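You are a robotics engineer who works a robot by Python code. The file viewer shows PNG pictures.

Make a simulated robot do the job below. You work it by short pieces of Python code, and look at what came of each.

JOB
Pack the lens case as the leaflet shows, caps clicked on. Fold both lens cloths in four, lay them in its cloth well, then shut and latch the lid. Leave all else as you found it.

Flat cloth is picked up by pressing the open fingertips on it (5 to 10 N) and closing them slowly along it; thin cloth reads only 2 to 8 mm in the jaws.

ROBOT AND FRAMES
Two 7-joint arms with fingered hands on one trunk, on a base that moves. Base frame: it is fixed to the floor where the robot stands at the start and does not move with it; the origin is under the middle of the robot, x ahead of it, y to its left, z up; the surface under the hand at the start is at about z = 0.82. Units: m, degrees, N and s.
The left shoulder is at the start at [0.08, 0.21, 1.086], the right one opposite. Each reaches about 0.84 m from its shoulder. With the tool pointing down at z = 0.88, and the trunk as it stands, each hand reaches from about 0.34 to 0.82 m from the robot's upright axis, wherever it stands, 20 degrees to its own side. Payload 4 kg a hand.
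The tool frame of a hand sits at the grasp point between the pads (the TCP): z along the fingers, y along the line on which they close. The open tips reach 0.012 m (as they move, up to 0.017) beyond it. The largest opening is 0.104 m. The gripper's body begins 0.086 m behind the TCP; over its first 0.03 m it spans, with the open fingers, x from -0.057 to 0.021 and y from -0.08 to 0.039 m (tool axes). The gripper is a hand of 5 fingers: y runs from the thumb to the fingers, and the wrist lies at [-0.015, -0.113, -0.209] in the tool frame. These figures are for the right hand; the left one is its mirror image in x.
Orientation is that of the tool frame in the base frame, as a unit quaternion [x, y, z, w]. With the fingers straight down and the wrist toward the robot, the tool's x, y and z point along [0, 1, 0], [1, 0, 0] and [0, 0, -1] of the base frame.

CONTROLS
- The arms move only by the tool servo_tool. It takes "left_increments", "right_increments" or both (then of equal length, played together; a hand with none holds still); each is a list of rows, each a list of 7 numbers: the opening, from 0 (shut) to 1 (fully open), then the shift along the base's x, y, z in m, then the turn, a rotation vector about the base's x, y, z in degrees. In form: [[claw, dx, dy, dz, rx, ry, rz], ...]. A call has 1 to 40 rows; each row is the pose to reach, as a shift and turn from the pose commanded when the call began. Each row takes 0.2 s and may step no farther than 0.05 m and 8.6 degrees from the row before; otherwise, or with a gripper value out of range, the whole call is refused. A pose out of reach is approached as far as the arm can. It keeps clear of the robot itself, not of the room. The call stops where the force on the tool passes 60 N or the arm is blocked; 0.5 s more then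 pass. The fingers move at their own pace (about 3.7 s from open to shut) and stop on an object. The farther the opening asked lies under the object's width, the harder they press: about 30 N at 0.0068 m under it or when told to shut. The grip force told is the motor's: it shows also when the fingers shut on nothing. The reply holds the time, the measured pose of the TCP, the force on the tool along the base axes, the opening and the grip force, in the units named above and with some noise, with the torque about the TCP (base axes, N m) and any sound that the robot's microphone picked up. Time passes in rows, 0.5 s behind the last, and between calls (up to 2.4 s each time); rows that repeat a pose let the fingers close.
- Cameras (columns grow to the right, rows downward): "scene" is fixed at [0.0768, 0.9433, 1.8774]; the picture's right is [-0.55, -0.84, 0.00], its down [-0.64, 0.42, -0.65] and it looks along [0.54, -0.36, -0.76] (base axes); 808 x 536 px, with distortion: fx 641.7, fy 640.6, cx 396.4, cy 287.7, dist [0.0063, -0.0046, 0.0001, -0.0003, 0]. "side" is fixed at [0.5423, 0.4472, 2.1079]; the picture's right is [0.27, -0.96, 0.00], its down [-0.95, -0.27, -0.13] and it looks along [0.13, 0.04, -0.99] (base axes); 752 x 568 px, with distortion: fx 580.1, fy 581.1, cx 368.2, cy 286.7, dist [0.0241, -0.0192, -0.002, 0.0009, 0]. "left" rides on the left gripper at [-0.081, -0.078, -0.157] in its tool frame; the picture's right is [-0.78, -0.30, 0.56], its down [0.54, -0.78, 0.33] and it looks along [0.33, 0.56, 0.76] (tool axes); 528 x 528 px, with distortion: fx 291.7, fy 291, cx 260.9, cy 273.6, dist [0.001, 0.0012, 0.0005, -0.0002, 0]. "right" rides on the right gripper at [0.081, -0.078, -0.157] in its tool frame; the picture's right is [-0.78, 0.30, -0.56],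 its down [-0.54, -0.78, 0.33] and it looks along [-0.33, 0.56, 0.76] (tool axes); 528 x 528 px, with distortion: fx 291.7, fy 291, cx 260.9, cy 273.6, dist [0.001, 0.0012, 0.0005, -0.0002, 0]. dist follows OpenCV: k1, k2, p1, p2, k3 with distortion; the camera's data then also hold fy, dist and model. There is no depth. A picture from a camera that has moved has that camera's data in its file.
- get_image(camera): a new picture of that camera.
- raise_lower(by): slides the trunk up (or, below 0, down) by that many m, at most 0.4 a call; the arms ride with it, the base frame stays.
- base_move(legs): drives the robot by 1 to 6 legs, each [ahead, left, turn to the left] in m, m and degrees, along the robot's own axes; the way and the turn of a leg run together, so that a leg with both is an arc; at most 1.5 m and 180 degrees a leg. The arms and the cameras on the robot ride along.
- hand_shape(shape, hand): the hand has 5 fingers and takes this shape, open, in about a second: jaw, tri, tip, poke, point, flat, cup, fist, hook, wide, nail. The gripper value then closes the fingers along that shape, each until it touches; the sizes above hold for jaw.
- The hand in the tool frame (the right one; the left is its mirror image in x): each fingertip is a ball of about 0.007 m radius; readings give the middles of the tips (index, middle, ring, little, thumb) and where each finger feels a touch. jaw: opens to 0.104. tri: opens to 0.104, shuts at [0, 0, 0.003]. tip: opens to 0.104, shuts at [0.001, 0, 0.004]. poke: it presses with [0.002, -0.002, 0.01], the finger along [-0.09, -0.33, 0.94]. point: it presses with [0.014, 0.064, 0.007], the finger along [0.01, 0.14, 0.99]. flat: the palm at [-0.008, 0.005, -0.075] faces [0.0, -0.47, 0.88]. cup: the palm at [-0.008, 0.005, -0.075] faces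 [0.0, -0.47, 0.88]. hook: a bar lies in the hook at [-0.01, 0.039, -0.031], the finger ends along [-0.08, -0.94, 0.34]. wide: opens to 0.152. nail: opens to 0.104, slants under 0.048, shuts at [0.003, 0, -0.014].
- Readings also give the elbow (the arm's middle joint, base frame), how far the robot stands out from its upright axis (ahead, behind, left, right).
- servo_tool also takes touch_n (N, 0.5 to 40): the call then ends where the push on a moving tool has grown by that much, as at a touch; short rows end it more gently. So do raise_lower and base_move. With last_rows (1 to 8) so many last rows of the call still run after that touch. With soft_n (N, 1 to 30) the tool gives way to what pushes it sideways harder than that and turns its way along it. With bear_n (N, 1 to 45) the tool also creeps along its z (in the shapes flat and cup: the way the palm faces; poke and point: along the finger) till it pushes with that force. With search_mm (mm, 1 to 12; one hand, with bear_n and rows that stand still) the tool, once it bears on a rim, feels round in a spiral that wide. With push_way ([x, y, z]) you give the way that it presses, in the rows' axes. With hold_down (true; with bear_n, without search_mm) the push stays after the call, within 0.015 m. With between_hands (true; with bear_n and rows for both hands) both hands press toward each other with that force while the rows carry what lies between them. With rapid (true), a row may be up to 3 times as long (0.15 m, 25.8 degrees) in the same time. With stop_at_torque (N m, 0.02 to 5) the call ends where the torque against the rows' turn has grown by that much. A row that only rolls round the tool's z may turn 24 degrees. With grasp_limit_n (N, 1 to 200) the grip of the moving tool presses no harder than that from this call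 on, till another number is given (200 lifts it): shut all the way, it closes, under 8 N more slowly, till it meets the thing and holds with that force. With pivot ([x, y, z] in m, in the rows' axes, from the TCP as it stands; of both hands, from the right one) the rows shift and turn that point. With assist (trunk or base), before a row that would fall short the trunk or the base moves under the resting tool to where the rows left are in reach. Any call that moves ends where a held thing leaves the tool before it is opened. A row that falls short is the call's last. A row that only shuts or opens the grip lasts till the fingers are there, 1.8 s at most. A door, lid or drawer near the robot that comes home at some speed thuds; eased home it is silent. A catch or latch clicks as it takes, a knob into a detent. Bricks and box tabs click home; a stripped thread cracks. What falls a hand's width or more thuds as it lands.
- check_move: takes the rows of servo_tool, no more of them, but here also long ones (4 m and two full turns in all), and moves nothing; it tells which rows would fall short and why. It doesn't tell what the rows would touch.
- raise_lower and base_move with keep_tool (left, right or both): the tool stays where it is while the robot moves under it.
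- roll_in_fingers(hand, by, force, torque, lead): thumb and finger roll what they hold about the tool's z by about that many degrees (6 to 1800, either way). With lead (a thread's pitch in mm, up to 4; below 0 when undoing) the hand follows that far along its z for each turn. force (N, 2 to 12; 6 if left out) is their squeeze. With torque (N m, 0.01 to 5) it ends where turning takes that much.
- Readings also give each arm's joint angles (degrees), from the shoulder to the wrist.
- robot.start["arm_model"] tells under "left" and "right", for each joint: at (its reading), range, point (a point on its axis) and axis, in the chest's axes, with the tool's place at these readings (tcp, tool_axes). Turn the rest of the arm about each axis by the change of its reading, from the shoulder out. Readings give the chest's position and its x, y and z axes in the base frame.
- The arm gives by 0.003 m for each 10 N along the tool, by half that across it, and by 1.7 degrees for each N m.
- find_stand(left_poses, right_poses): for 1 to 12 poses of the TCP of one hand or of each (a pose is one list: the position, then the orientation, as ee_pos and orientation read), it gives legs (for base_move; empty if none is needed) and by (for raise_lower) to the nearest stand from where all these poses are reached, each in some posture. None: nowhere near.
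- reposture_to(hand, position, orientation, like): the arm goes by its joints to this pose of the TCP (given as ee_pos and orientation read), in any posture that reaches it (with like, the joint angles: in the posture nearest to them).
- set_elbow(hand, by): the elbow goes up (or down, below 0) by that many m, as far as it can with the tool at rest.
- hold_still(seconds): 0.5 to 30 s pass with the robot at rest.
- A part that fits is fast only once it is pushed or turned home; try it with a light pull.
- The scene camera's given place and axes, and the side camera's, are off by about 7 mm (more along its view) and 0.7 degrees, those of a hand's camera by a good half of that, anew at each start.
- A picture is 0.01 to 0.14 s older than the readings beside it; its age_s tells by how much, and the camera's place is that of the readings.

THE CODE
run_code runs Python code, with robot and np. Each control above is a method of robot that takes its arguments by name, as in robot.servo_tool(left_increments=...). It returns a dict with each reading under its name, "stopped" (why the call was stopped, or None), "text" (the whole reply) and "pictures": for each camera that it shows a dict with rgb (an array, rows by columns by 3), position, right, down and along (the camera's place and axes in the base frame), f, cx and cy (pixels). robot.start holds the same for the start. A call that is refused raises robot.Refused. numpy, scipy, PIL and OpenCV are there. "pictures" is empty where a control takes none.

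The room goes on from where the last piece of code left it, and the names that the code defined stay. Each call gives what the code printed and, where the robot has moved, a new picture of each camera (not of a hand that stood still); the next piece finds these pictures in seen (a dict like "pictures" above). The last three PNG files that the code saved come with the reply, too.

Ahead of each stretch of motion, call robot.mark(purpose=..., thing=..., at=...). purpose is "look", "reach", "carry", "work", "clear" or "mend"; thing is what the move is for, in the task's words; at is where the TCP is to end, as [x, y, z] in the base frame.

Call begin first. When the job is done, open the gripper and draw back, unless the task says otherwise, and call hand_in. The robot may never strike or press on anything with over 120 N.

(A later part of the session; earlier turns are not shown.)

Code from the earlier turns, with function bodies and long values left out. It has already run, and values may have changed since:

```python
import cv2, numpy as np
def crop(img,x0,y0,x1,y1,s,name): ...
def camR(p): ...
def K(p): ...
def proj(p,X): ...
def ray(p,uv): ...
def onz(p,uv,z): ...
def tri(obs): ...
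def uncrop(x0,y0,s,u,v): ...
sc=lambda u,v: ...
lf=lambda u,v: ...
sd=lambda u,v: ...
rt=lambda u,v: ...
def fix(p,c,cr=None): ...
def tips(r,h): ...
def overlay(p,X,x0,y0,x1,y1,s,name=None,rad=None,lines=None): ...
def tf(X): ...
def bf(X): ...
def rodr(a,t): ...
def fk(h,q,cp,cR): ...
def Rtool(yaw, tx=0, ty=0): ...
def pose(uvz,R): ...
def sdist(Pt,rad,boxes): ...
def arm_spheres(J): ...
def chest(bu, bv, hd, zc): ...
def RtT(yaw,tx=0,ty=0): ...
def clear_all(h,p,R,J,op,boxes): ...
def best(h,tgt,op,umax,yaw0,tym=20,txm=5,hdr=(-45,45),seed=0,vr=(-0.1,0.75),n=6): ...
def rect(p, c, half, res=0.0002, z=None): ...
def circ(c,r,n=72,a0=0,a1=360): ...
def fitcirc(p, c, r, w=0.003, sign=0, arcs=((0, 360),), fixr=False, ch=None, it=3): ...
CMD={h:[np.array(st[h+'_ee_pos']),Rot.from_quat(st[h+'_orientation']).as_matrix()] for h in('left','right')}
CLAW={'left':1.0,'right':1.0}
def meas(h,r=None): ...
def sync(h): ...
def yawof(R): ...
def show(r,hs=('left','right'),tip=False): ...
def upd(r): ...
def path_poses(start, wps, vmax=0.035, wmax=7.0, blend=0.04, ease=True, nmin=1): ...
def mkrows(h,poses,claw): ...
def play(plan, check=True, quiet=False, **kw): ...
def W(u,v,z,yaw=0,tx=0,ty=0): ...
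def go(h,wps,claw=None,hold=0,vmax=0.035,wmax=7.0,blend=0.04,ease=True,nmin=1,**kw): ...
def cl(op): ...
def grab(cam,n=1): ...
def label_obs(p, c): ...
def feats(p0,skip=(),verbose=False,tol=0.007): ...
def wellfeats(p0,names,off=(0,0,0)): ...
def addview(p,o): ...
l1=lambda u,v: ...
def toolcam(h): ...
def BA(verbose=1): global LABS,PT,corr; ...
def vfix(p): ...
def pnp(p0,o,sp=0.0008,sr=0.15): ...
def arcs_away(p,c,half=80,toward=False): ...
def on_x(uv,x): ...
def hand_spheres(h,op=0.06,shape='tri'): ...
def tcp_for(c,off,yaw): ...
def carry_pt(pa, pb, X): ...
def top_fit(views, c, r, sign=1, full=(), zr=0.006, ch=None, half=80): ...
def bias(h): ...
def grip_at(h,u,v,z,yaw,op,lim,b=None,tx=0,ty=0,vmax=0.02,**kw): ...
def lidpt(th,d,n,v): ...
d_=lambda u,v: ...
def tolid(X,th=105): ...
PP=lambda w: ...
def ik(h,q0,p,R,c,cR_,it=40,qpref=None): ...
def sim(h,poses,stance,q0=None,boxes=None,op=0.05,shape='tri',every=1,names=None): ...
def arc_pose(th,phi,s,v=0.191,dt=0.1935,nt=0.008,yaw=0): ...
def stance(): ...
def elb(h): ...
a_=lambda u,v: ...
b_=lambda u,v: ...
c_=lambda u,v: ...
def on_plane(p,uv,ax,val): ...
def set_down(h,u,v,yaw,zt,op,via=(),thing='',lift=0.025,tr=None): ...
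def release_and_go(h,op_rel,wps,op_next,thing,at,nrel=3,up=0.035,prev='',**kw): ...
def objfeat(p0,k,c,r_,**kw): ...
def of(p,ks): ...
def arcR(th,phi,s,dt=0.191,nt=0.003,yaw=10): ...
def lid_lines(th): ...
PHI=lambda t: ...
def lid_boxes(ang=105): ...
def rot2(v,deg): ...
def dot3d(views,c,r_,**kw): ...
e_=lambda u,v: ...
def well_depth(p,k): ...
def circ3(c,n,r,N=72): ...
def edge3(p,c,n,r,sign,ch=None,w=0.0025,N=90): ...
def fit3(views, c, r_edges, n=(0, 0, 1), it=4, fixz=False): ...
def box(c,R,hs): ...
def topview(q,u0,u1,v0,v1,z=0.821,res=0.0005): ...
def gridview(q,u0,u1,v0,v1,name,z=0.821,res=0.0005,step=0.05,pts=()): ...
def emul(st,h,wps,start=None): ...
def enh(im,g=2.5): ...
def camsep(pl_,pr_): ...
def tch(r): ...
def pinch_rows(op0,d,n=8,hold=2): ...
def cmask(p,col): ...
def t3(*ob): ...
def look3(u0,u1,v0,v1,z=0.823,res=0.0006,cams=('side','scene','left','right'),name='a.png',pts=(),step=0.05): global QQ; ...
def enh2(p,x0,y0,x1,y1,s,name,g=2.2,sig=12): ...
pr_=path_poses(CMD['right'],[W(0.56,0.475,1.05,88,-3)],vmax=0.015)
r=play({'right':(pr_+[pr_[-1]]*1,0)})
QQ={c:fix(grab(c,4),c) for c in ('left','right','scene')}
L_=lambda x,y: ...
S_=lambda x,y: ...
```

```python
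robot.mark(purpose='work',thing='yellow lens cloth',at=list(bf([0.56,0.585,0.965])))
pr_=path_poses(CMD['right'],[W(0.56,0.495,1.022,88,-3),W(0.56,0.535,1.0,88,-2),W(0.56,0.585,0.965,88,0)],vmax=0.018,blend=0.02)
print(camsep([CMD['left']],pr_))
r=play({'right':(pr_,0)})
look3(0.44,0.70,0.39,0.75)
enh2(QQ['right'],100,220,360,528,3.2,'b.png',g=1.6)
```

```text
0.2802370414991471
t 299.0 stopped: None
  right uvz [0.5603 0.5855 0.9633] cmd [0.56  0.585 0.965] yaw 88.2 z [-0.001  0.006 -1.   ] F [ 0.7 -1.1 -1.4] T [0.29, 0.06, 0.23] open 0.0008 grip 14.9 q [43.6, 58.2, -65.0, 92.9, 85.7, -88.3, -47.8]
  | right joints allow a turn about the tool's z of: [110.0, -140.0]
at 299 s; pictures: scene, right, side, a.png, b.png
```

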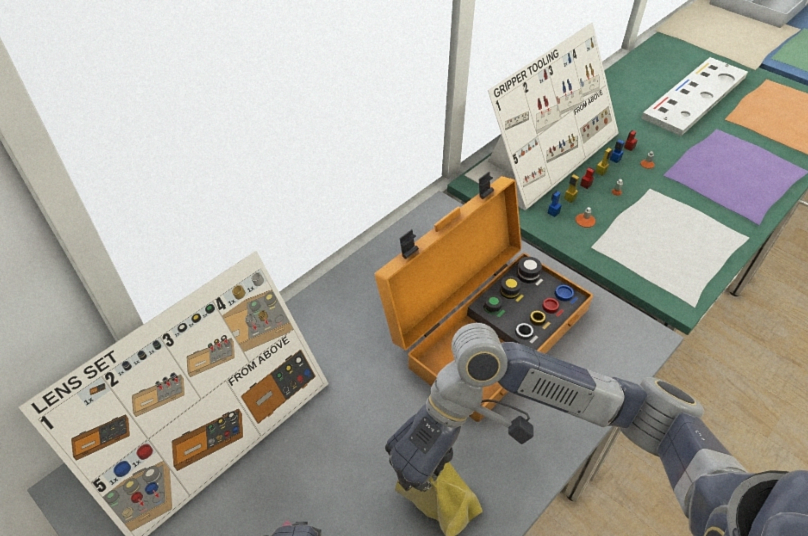

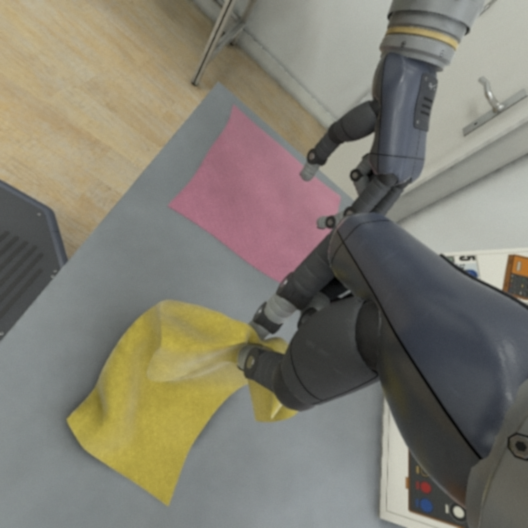

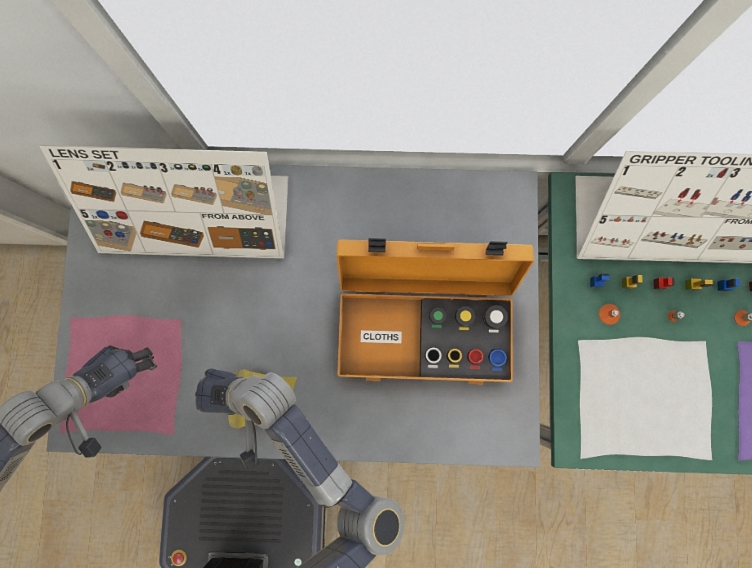

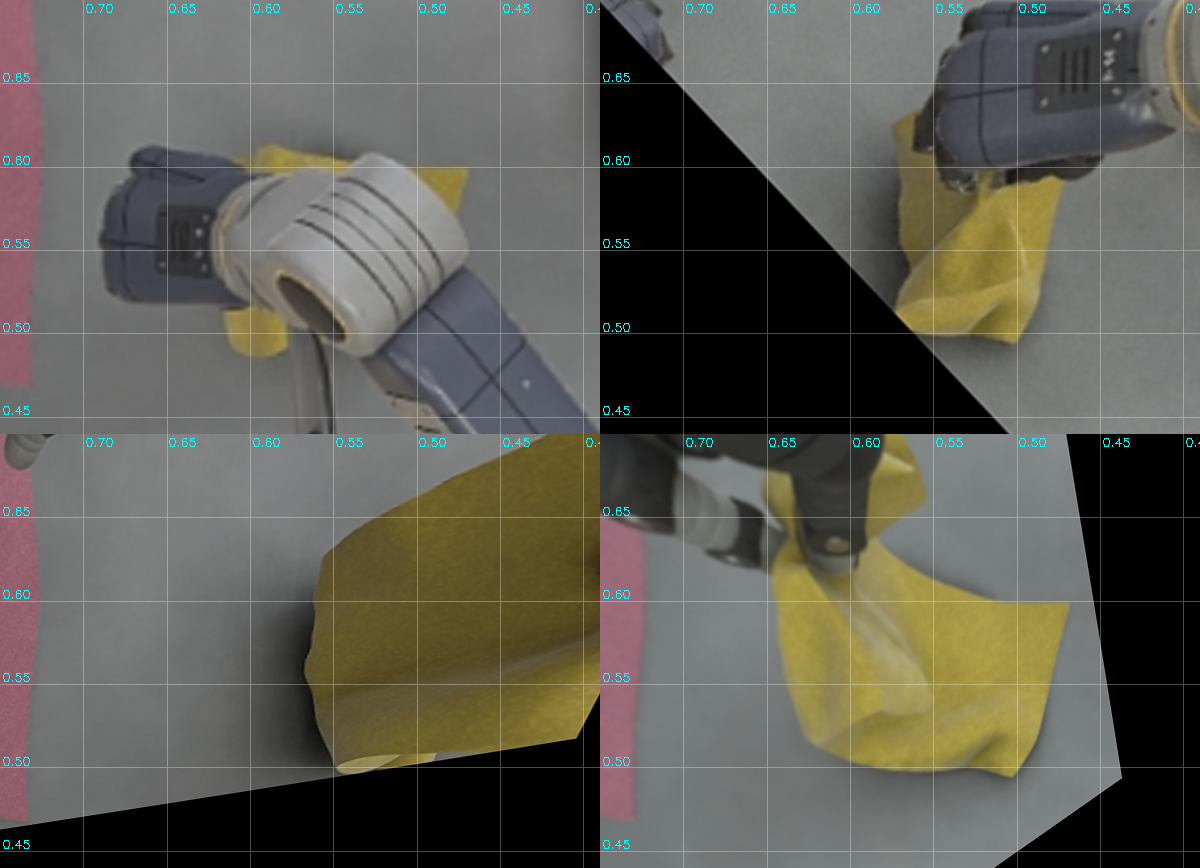

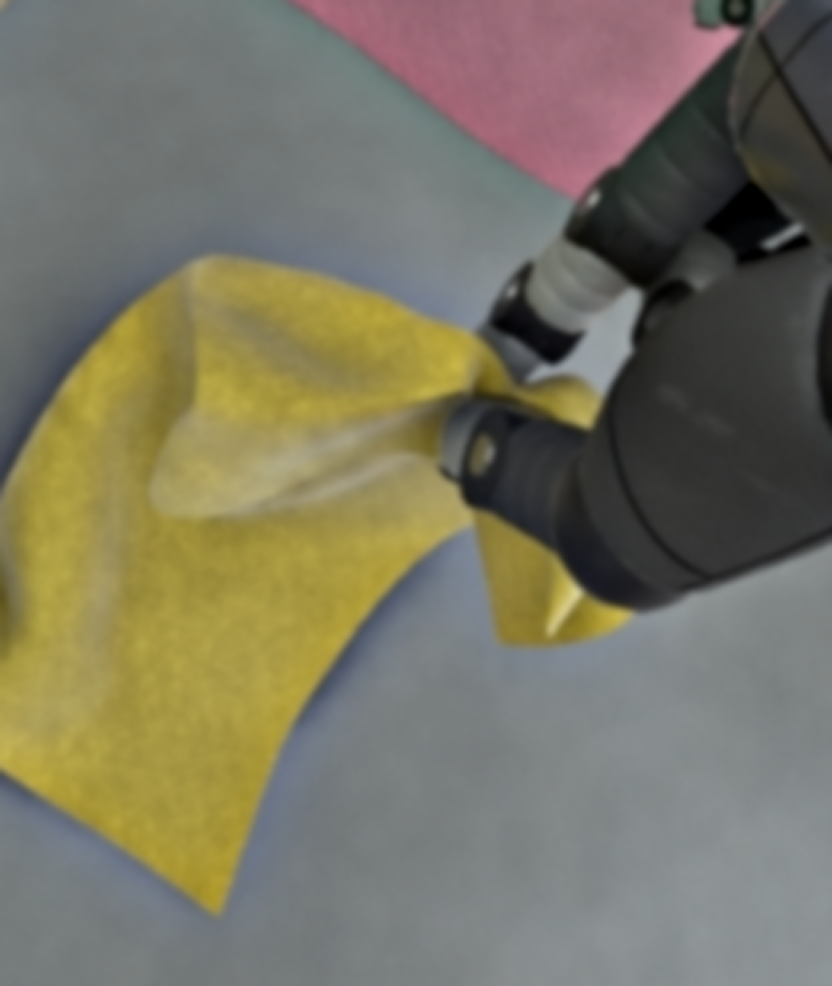

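```python
robot.mark(purpose='work',thing='yellow lens cloth',at=list(bf([0.562,0.562,0.858])))
p1=path_poses(CMD['right'],[W(0.572,0.642,0.908,84,0)],vmax=0.018)
p2=path_poses(p1[-1],[W(0.569,0.60,0.897,82,0),W(0.562,0.557,0.877,80,0),W(0.562,0.562,0.858,80,-1)],vmax=0.016,blend=0.012)
print(camsep([CMD['left']],p1))
r=play({'right':(p1+p2,0)})
look3(0.44,0.70,0.39,0.75)
enh2(QQ['right'],100,220,360,528,3.2,'b.png',g=1.6)
```

```text
0.21566634413231722
t 302.7 stopped: None
  right uvz [0.5618 0.5618 0.8564] cmd [0.562 0.562 0.858] yaw 80.2 z [ 0.004  0.02  -1.   ] F [-0.7 -0.1 -2.1] T [0.32, 0.1, 0.14] open 0.0004 grip 14.4 q [53.1, 43.9, -73.5, 89.4, 73.9, -79.0, -56.1]
  | right joints allow a turn about the tool's z of: [140.0, -140.0]
at 304 s; pictures: scene, right, side, a.png, b.png
```

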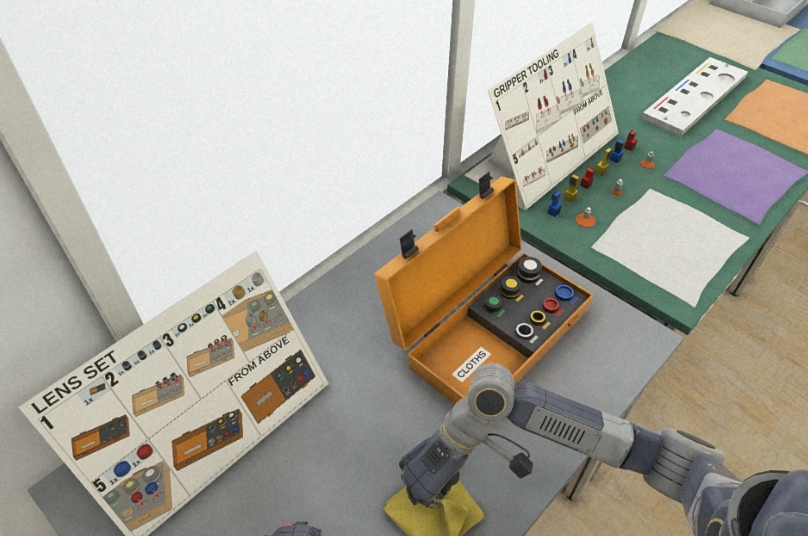

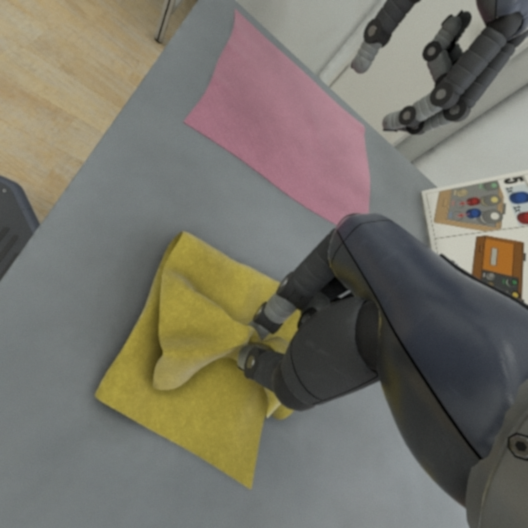

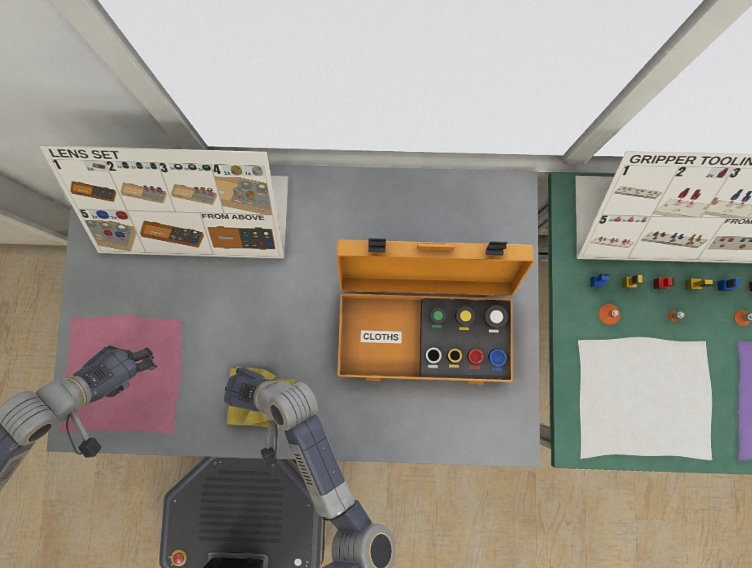

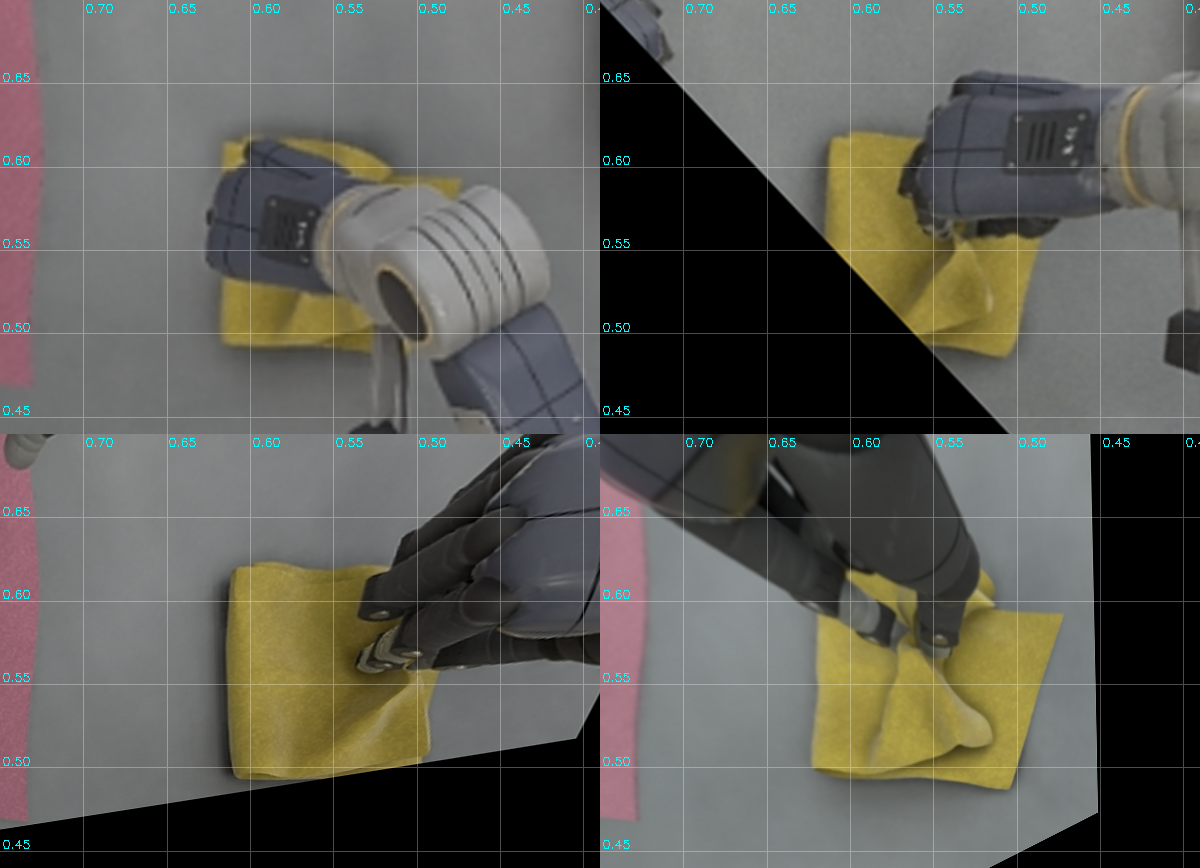

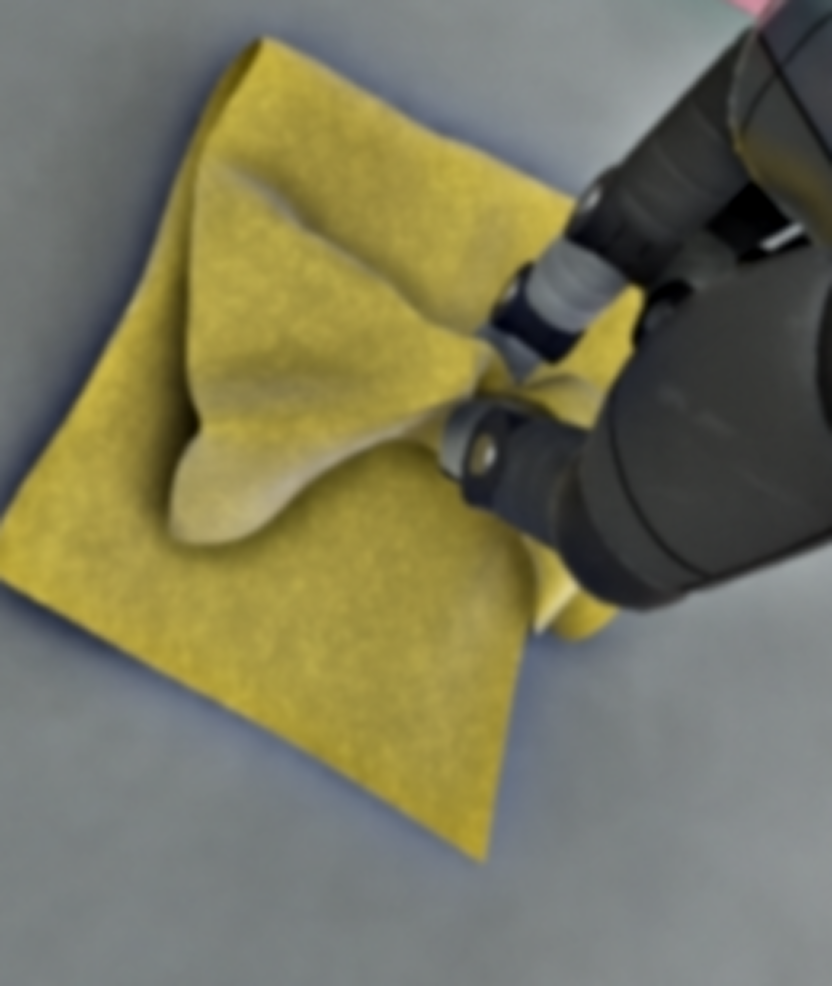

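```python
robot.mark(purpose='work',thing='yellow lens cloth',at=list(bf([0.545,0.523,0.836])))
p1=path_poses(CMD['right'],[W(0.553,0.557,0.840,78,-1)],vmax=0.007)
r=play({'right':(p1,0)},quiet=True)
n=9
fR=[W(0.553,0.557,0.837,78,-1)]*3+[W(0.553-0.007*i/n,0.557-0.034*i/n,0.837,78,-1) for i in range(1,n+1)]
r=play({'right':(fR,[0]*3+[cl(0.003+0.041*i/n) for i in range(1,n+1)])},bear_n=5)
print(np.round(tf(tips(r,'right'))[[0,4]],4).tolist())
look3(0.44,0.70,0.39,0.75)
enh2(QQ['right'],100,180,360,490,3.2,'b.png',g=1.6)
```

```text
t 308.4 stopped: None
  right uvz [0.5458 0.525  0.833 ] cmd [0.5458 0.525  0.833 ] yaw 78.1 z [-0.001  0.021 -1.   ] F [1.  2.5 7.4] T [-0.24, 0.35, 0.1] open 0.0502 grip 11.7 q [62.1, 39.6, -75.6, 89.6, 72.3, -80.5, -62.0]
  | right joints allow a turn about the tool's z of: [160.0, -140.0]
[[0.5522, 0.5562, 0.8296], [0.5392, 0.4916, 0.8294]]
at 309 s; pictures: scene, right, side, a.png, b.png
```

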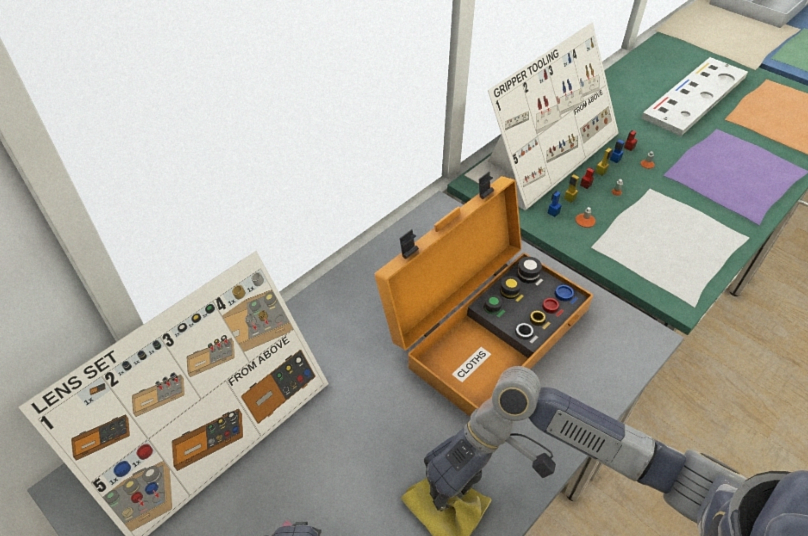

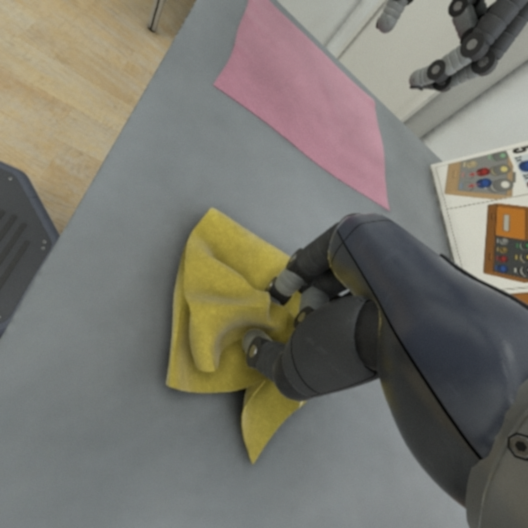

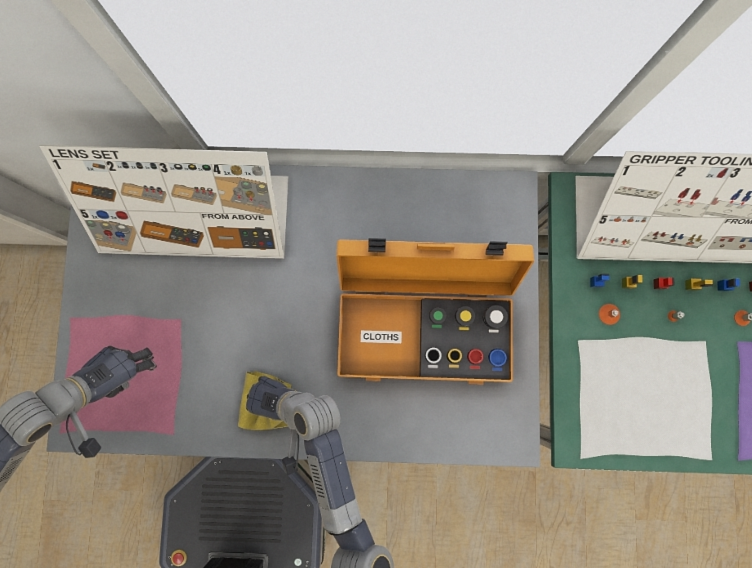

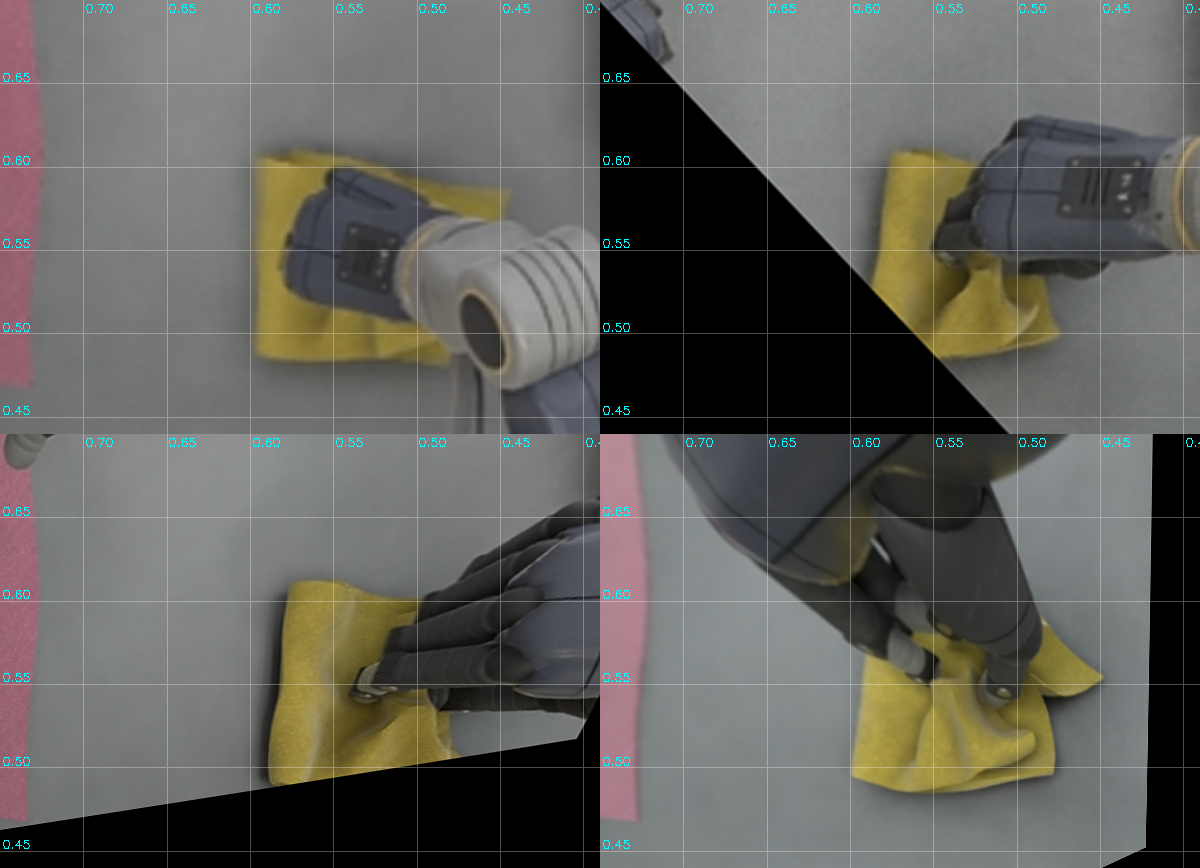

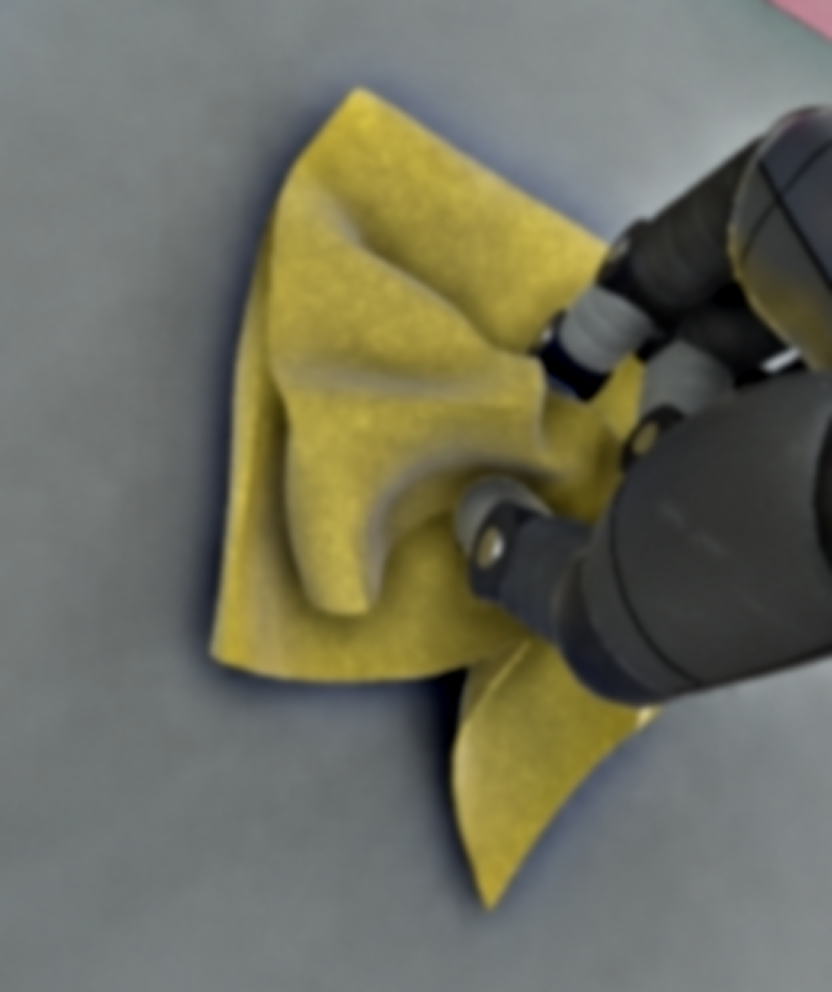

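```python
r=upd(robot.get_image(camera='right'));print(r.get('right_fingertips'),r.get('right_opening'),r.get('right_gripper_force'))
robot.mark(purpose='clear',thing='yellow lens cloth',at=list(bf([0.58,0.60,0.90])))
CMD['right'][0]=CMD['right'][0]-[0,0,0.001]
pR=tf(CMD['right'][0])
p1=[W(pR[0],pR[1],0.838,78,-1),W(pR[0],pR[1],0.843,78,-1)]
p2=path_poses(p1[-1],[W(pR[0],pR[1],0.875,75),W(0.60,0.55,0.90,35)],vmax=0.022,blend=0.02)
r=play({'right':(p1+p2,cl(0.05))})
look3(0.44,0.70,0.39,0.75)
enh2(QQ['right'],60,280,300,520,4,'b.png',g=1.6);enh2(QQ['left'],390,20,528,200,5,'c.png',g=1.6)
```

```text
None None None
t 312.0 stopped: None
  right uvz [0.6002 0.5484 0.8971] cmd [0.6  0.55 0.9 ] yaw 34.8 z [ 0.003  0.001 -1.   ] F [-1.   0.4 -3.5] T [0.09, -0.25, 0.07] open 0.0494 grip 0.1 q [53.0, 39.2, -69.5, 102.9, 43.5, -75.7, -5.5]
  | right joints allow a turn about the tool's z of: [90.0, -180.0]
at 312 s; pictures: scene, right, side, a.png, b.png, c.png
```

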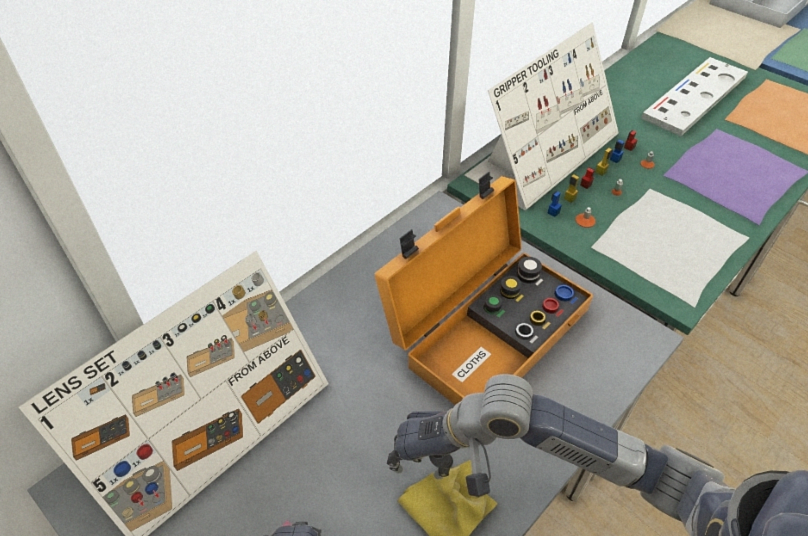

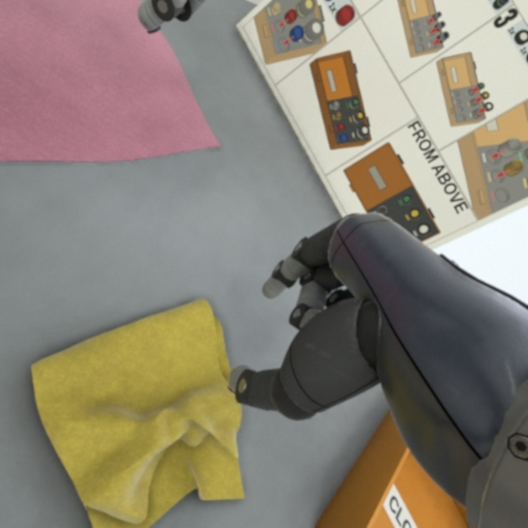

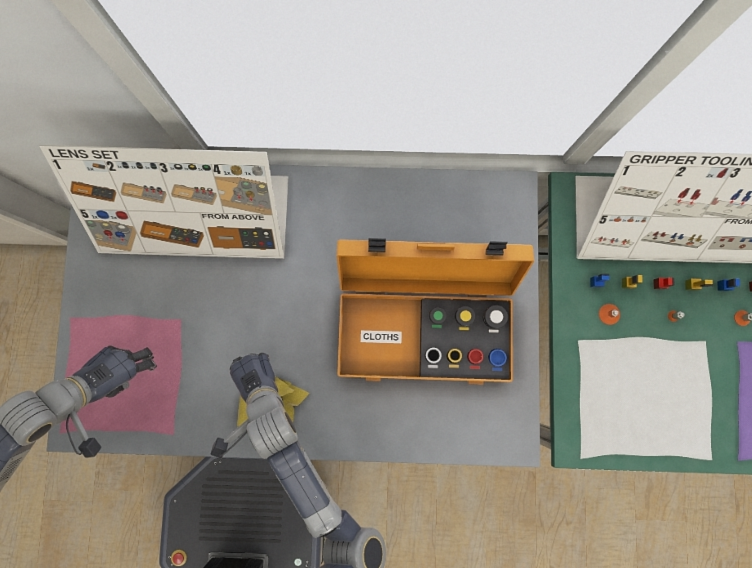

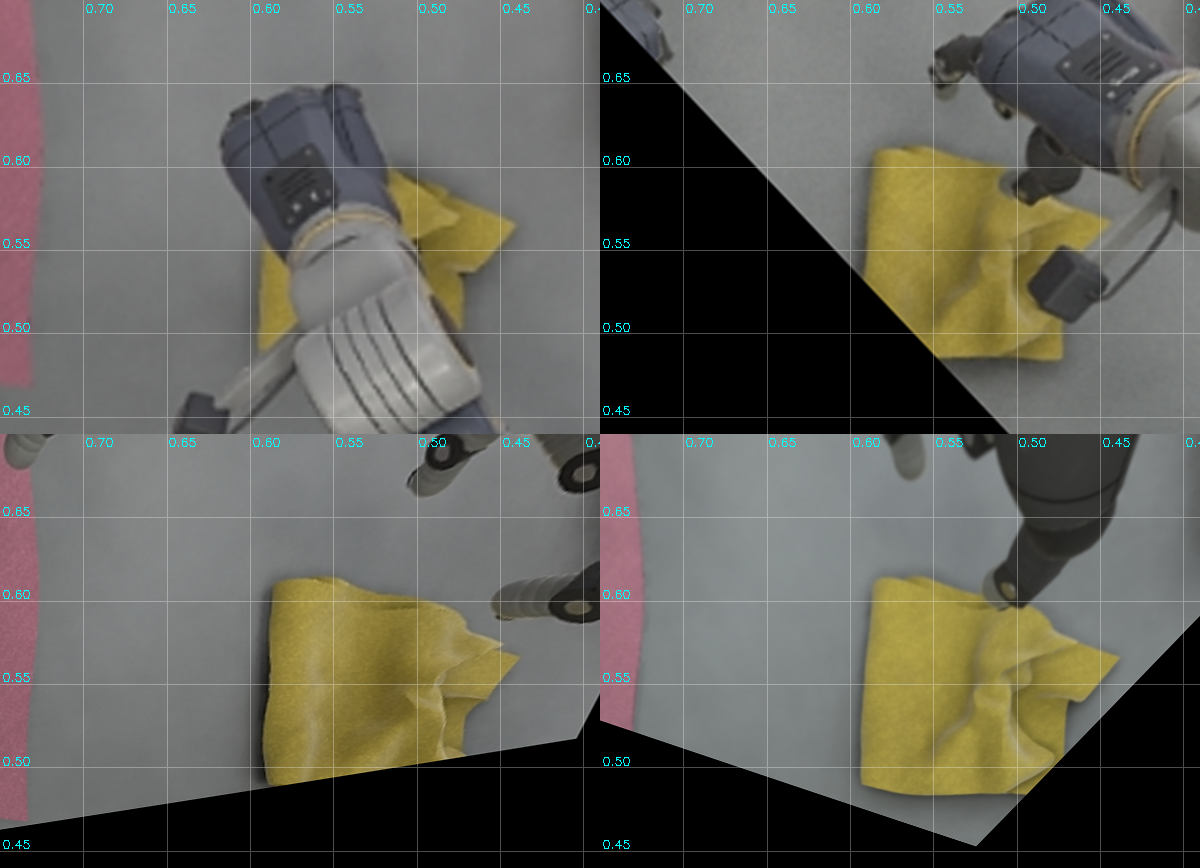

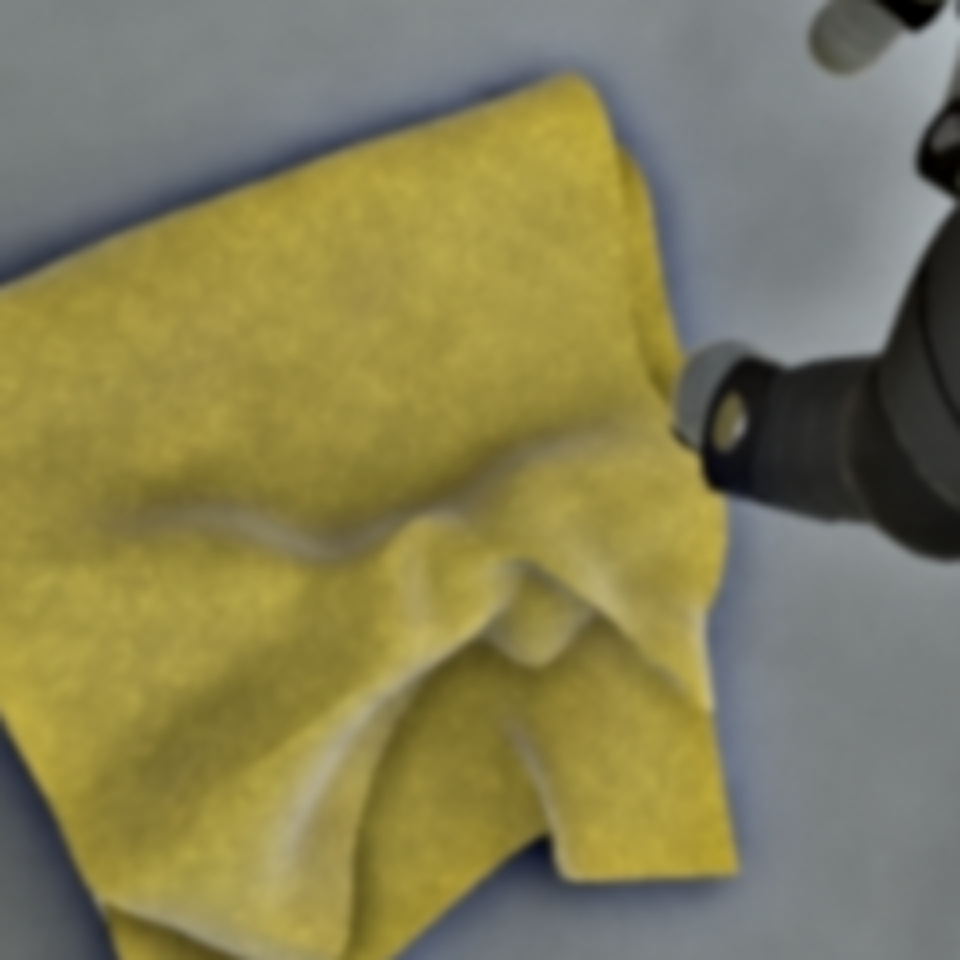

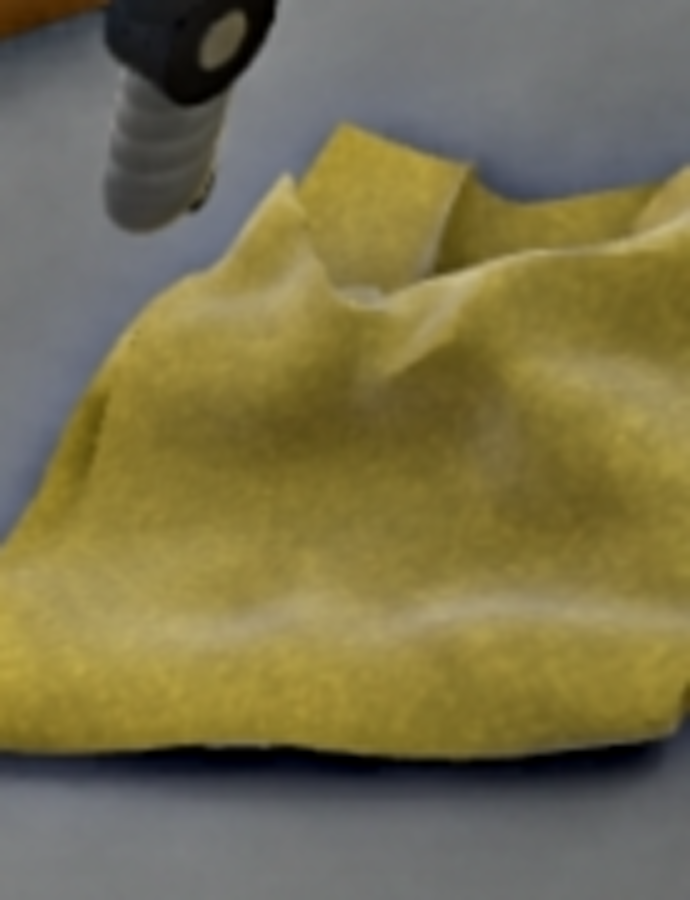

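```python
op1=0.045
PR=np.array([0.6855,0.7565]);PL=np.array([0.683,0.951])
robot.mark(purpose='reach',thing='pink lens cloth',at=list(bf([PL[0],PL[1],0.84])))
r=upd(robot.hand_shape(shape='tip',hand='left'));CLAW['left']=1
pl_=path_poses(CMD['left'],[W(PL[0]-0.005,PL[1]-0.01,0.88,-30,-1.3),W(PL[0],PL[1],0.845,-30,-1.3)],vmax=0.022,blend=0.02)
pr_=path_poses(CMD['right'],[W(PR[0]-0.005,PR[1]-0.01,0.875,30,-1.3),W(PR[0],PR[1],0.839,30,-1.3)],vmax=0.022,blend=0.02)
print(len(pl_),len(pr_),camsep(pl_,pr_))
r=play({'left':(pl_,cl(op1)),'right':(pr_,cl(op1))})
TP=np.r_[tf(tips(r,'left'))[[0,4]],tf(tips(r,'right'))[[0,4]]];print(np.round(TP,4).tolist())
look3(0.60,0.76,0.70,1.02,cams=('left','right'),pts=TP,res=0.0005,step=0.02,z=0.8215)
```

```text
12 13 0.13548897355357833
t 316.6 stopped: None
  left uvz [0.6834 0.9513 0.845 ] cmd [0.683 0.951 0.845] yaw -30.3 z [ 0.017 -0.01  -1.   ] F [-1.2 -1.1 -0.4] T [0.28, -0.2, 0.22] open 0.0448 grip 0.1 q [53.4, 44.8, -63.9, 77.3, 54.1, -62.9, -23.6]
  right uvz [0.6859 0.7543 0.8358] cmd [0.6855 0.7565 0.839 ] yaw 30.2 z [ 0.021  0.014 -1.   ] F [ 0.2  0.5 -0.8] T [-0.05, 0.02, 0.08] open 0.0452 grip 0.1 q [6.2, 49.2, -63.6, 67.5, 28.6, -57.4, 23.1]
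  | left joints allow a turn about the tool's z of: [90.0, -180.0]
  | right joints allow a turn about the tool's z of: [100.0, -80.0]
[[0.7078, 0.9365, 0.842], [0.6573, 0.9668, 0.8411], [0.7109, 0.7694, 0.8329], [0.6602, 0.7392, 0.8316]]
at 317 s; pictures: scene, right, left, side, a.png
```

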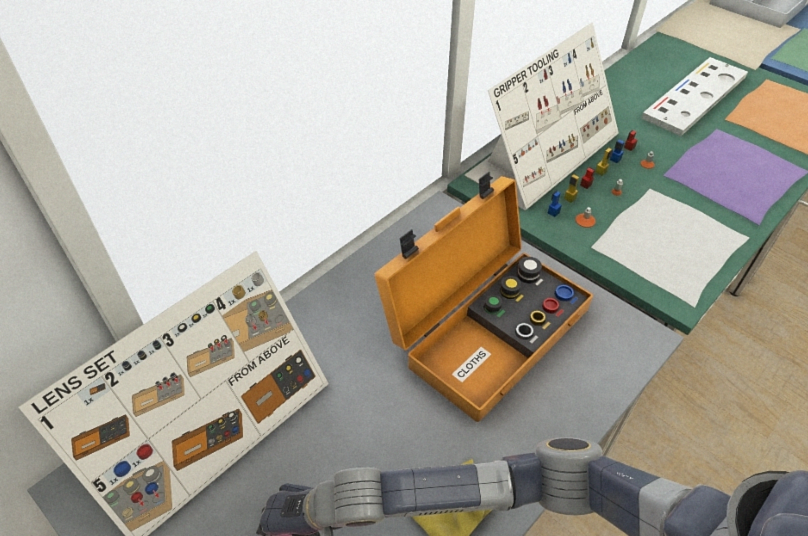

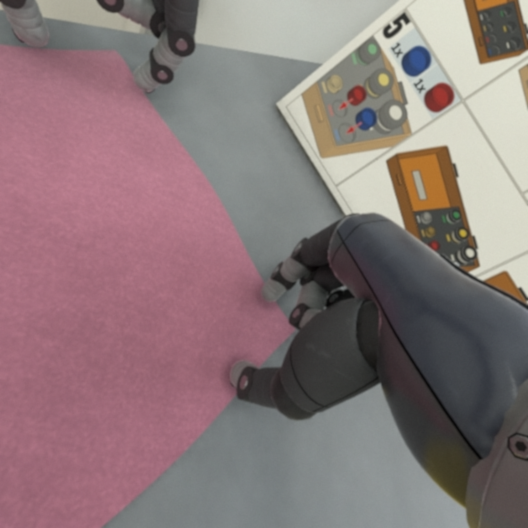

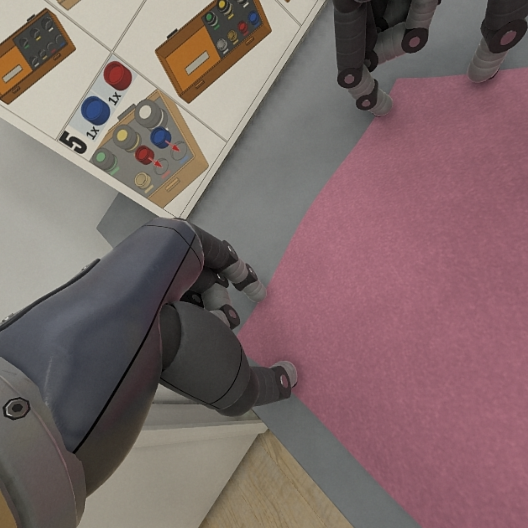

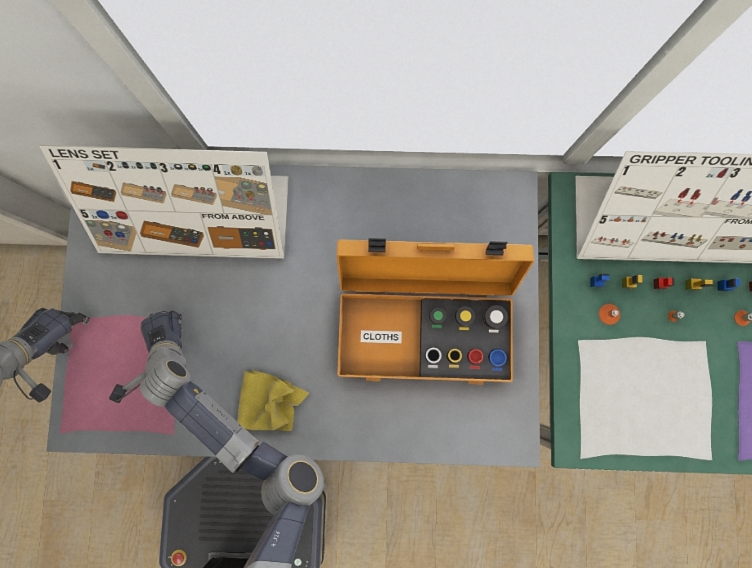

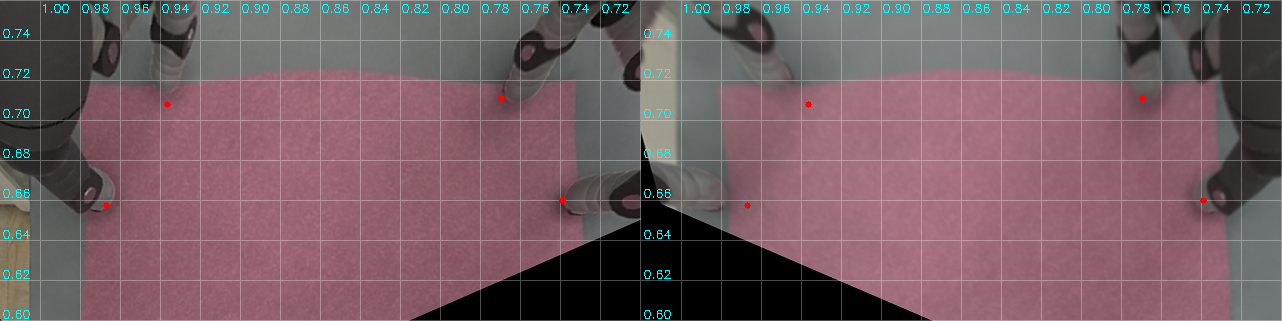

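```python
robot.mark(purpose='work',thing='pink lens cloth',at=list(bf([0.684,0.7585,0.833])))
ps_=[W(0.6838,0.7585,z,30,-0.5) for z in (0.836,0.8345,0.8345,0.8345,0.8345)]
r=play({'right':(ps_,cl(op1))},bear_n=7)
print(np.round(tf(tips(r,'right'))[[0,4]],4).tolist())
r=upd(robot.servo_tool(right_increments=[[0,0,0,0,0,0,0]]*3,bear_n=7,grasp_limit_n=15));sync('right');CLAW['right']=0
show(r,['right']);tch(r);print(np.round(tf(tips(r,'right'))[[0,4]],4).tolist())
if not r['stopped']:
    d=bf([0.002,0.010,0])
    r=upd(robot.servo_tool(right_increments=[[0,d[0]*f,d[1]*f,z,0,0,0] for f,z in((0,0.004),(0.3,0.009),(0.7,0.013),(1,0.016))]));sync('right');show(r,['right'])
TP=np.r_[tf(tips(r,'left'))[[0,4]],tf(tips(r,'right'))[[0,4]]];print(np.round(TP,4).tolist())
look3(0.60,0.76,0.70,1.02,cams=('left','right'),pts=TP,res=0.0005,step=0.02,z=0.8215)
```

```text
t 318.1 stopped: None
  right uvz [0.685  0.7563 0.8325] cmd [0.685  0.7563 0.8325] yaw 30.2 z [ 0.007 -0.    -1.   ] F [ 2.2 -0.8  7.1] T [-0.21, 0.21, 0.13] open 0.0445 grip 0.1 q [5.0, 49.7, -63.2, 66.0, 29.1, -57.8, 22.9]
  | left_mean force: [-0.94, -0.83, -0.44]
  | right_mean force: [1.68, -0.34, 8.76]
  | right joints allow a turn about the tool's z of: [100.0, -80.0]
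[[0.7099, 0.7714, 0.8291], [0.6598, 0.7406, 0.8289]]
t 321.6 stopped: None
  right uvz [0.684  0.7578 0.833 ] cmd [0.684  0.7578 0.833 ] yaw 30.2 z [ 0.01   0.007 -1.   ] F [0.6 0.3 7.7] T [-0.03, 0.26, 0.08] open 0.0 grip 15.4 q [5.0, 49.4, -63.2, 66.3, 28.7, -57.6, 23.2]
  | left_mean force: [-1.01, -0.75, -0.38]
  | right_mean force: [0.66, 0.81, 6.74]
  | right joints allow a turn about the tool's z of: [100.0, -80.0]
[[0.6876, 0.7617, 0.8276], [0.6796, 0.7525, 0.8283]]
t 323.0 stopped: None
  right uvz [0.6858 0.7659 0.8447] cmd [0.6858 0.7659 0.8447] yaw 30.2 z [ 0.007  0.002 -1.   ] F [ 1.2  0.1 -2.4] T [0.24, -0.02, -0.04] open 0.0 grip 14.7 q [3.4, 50.9, -62.4, 66.3, 29.1, -59.4, 24.0]
  | right joints allow a turn about the tool's z of: [90.0, -80.0]
[[0.7079, 0.9357, 0.8417], [0.6574, 0.966, 0.8408], [0.6894, 0.7698, 0.8392], [0.6814, 0.7606, 0.8401]]
at 324 s; pictures: scene, right, side, a.png
```

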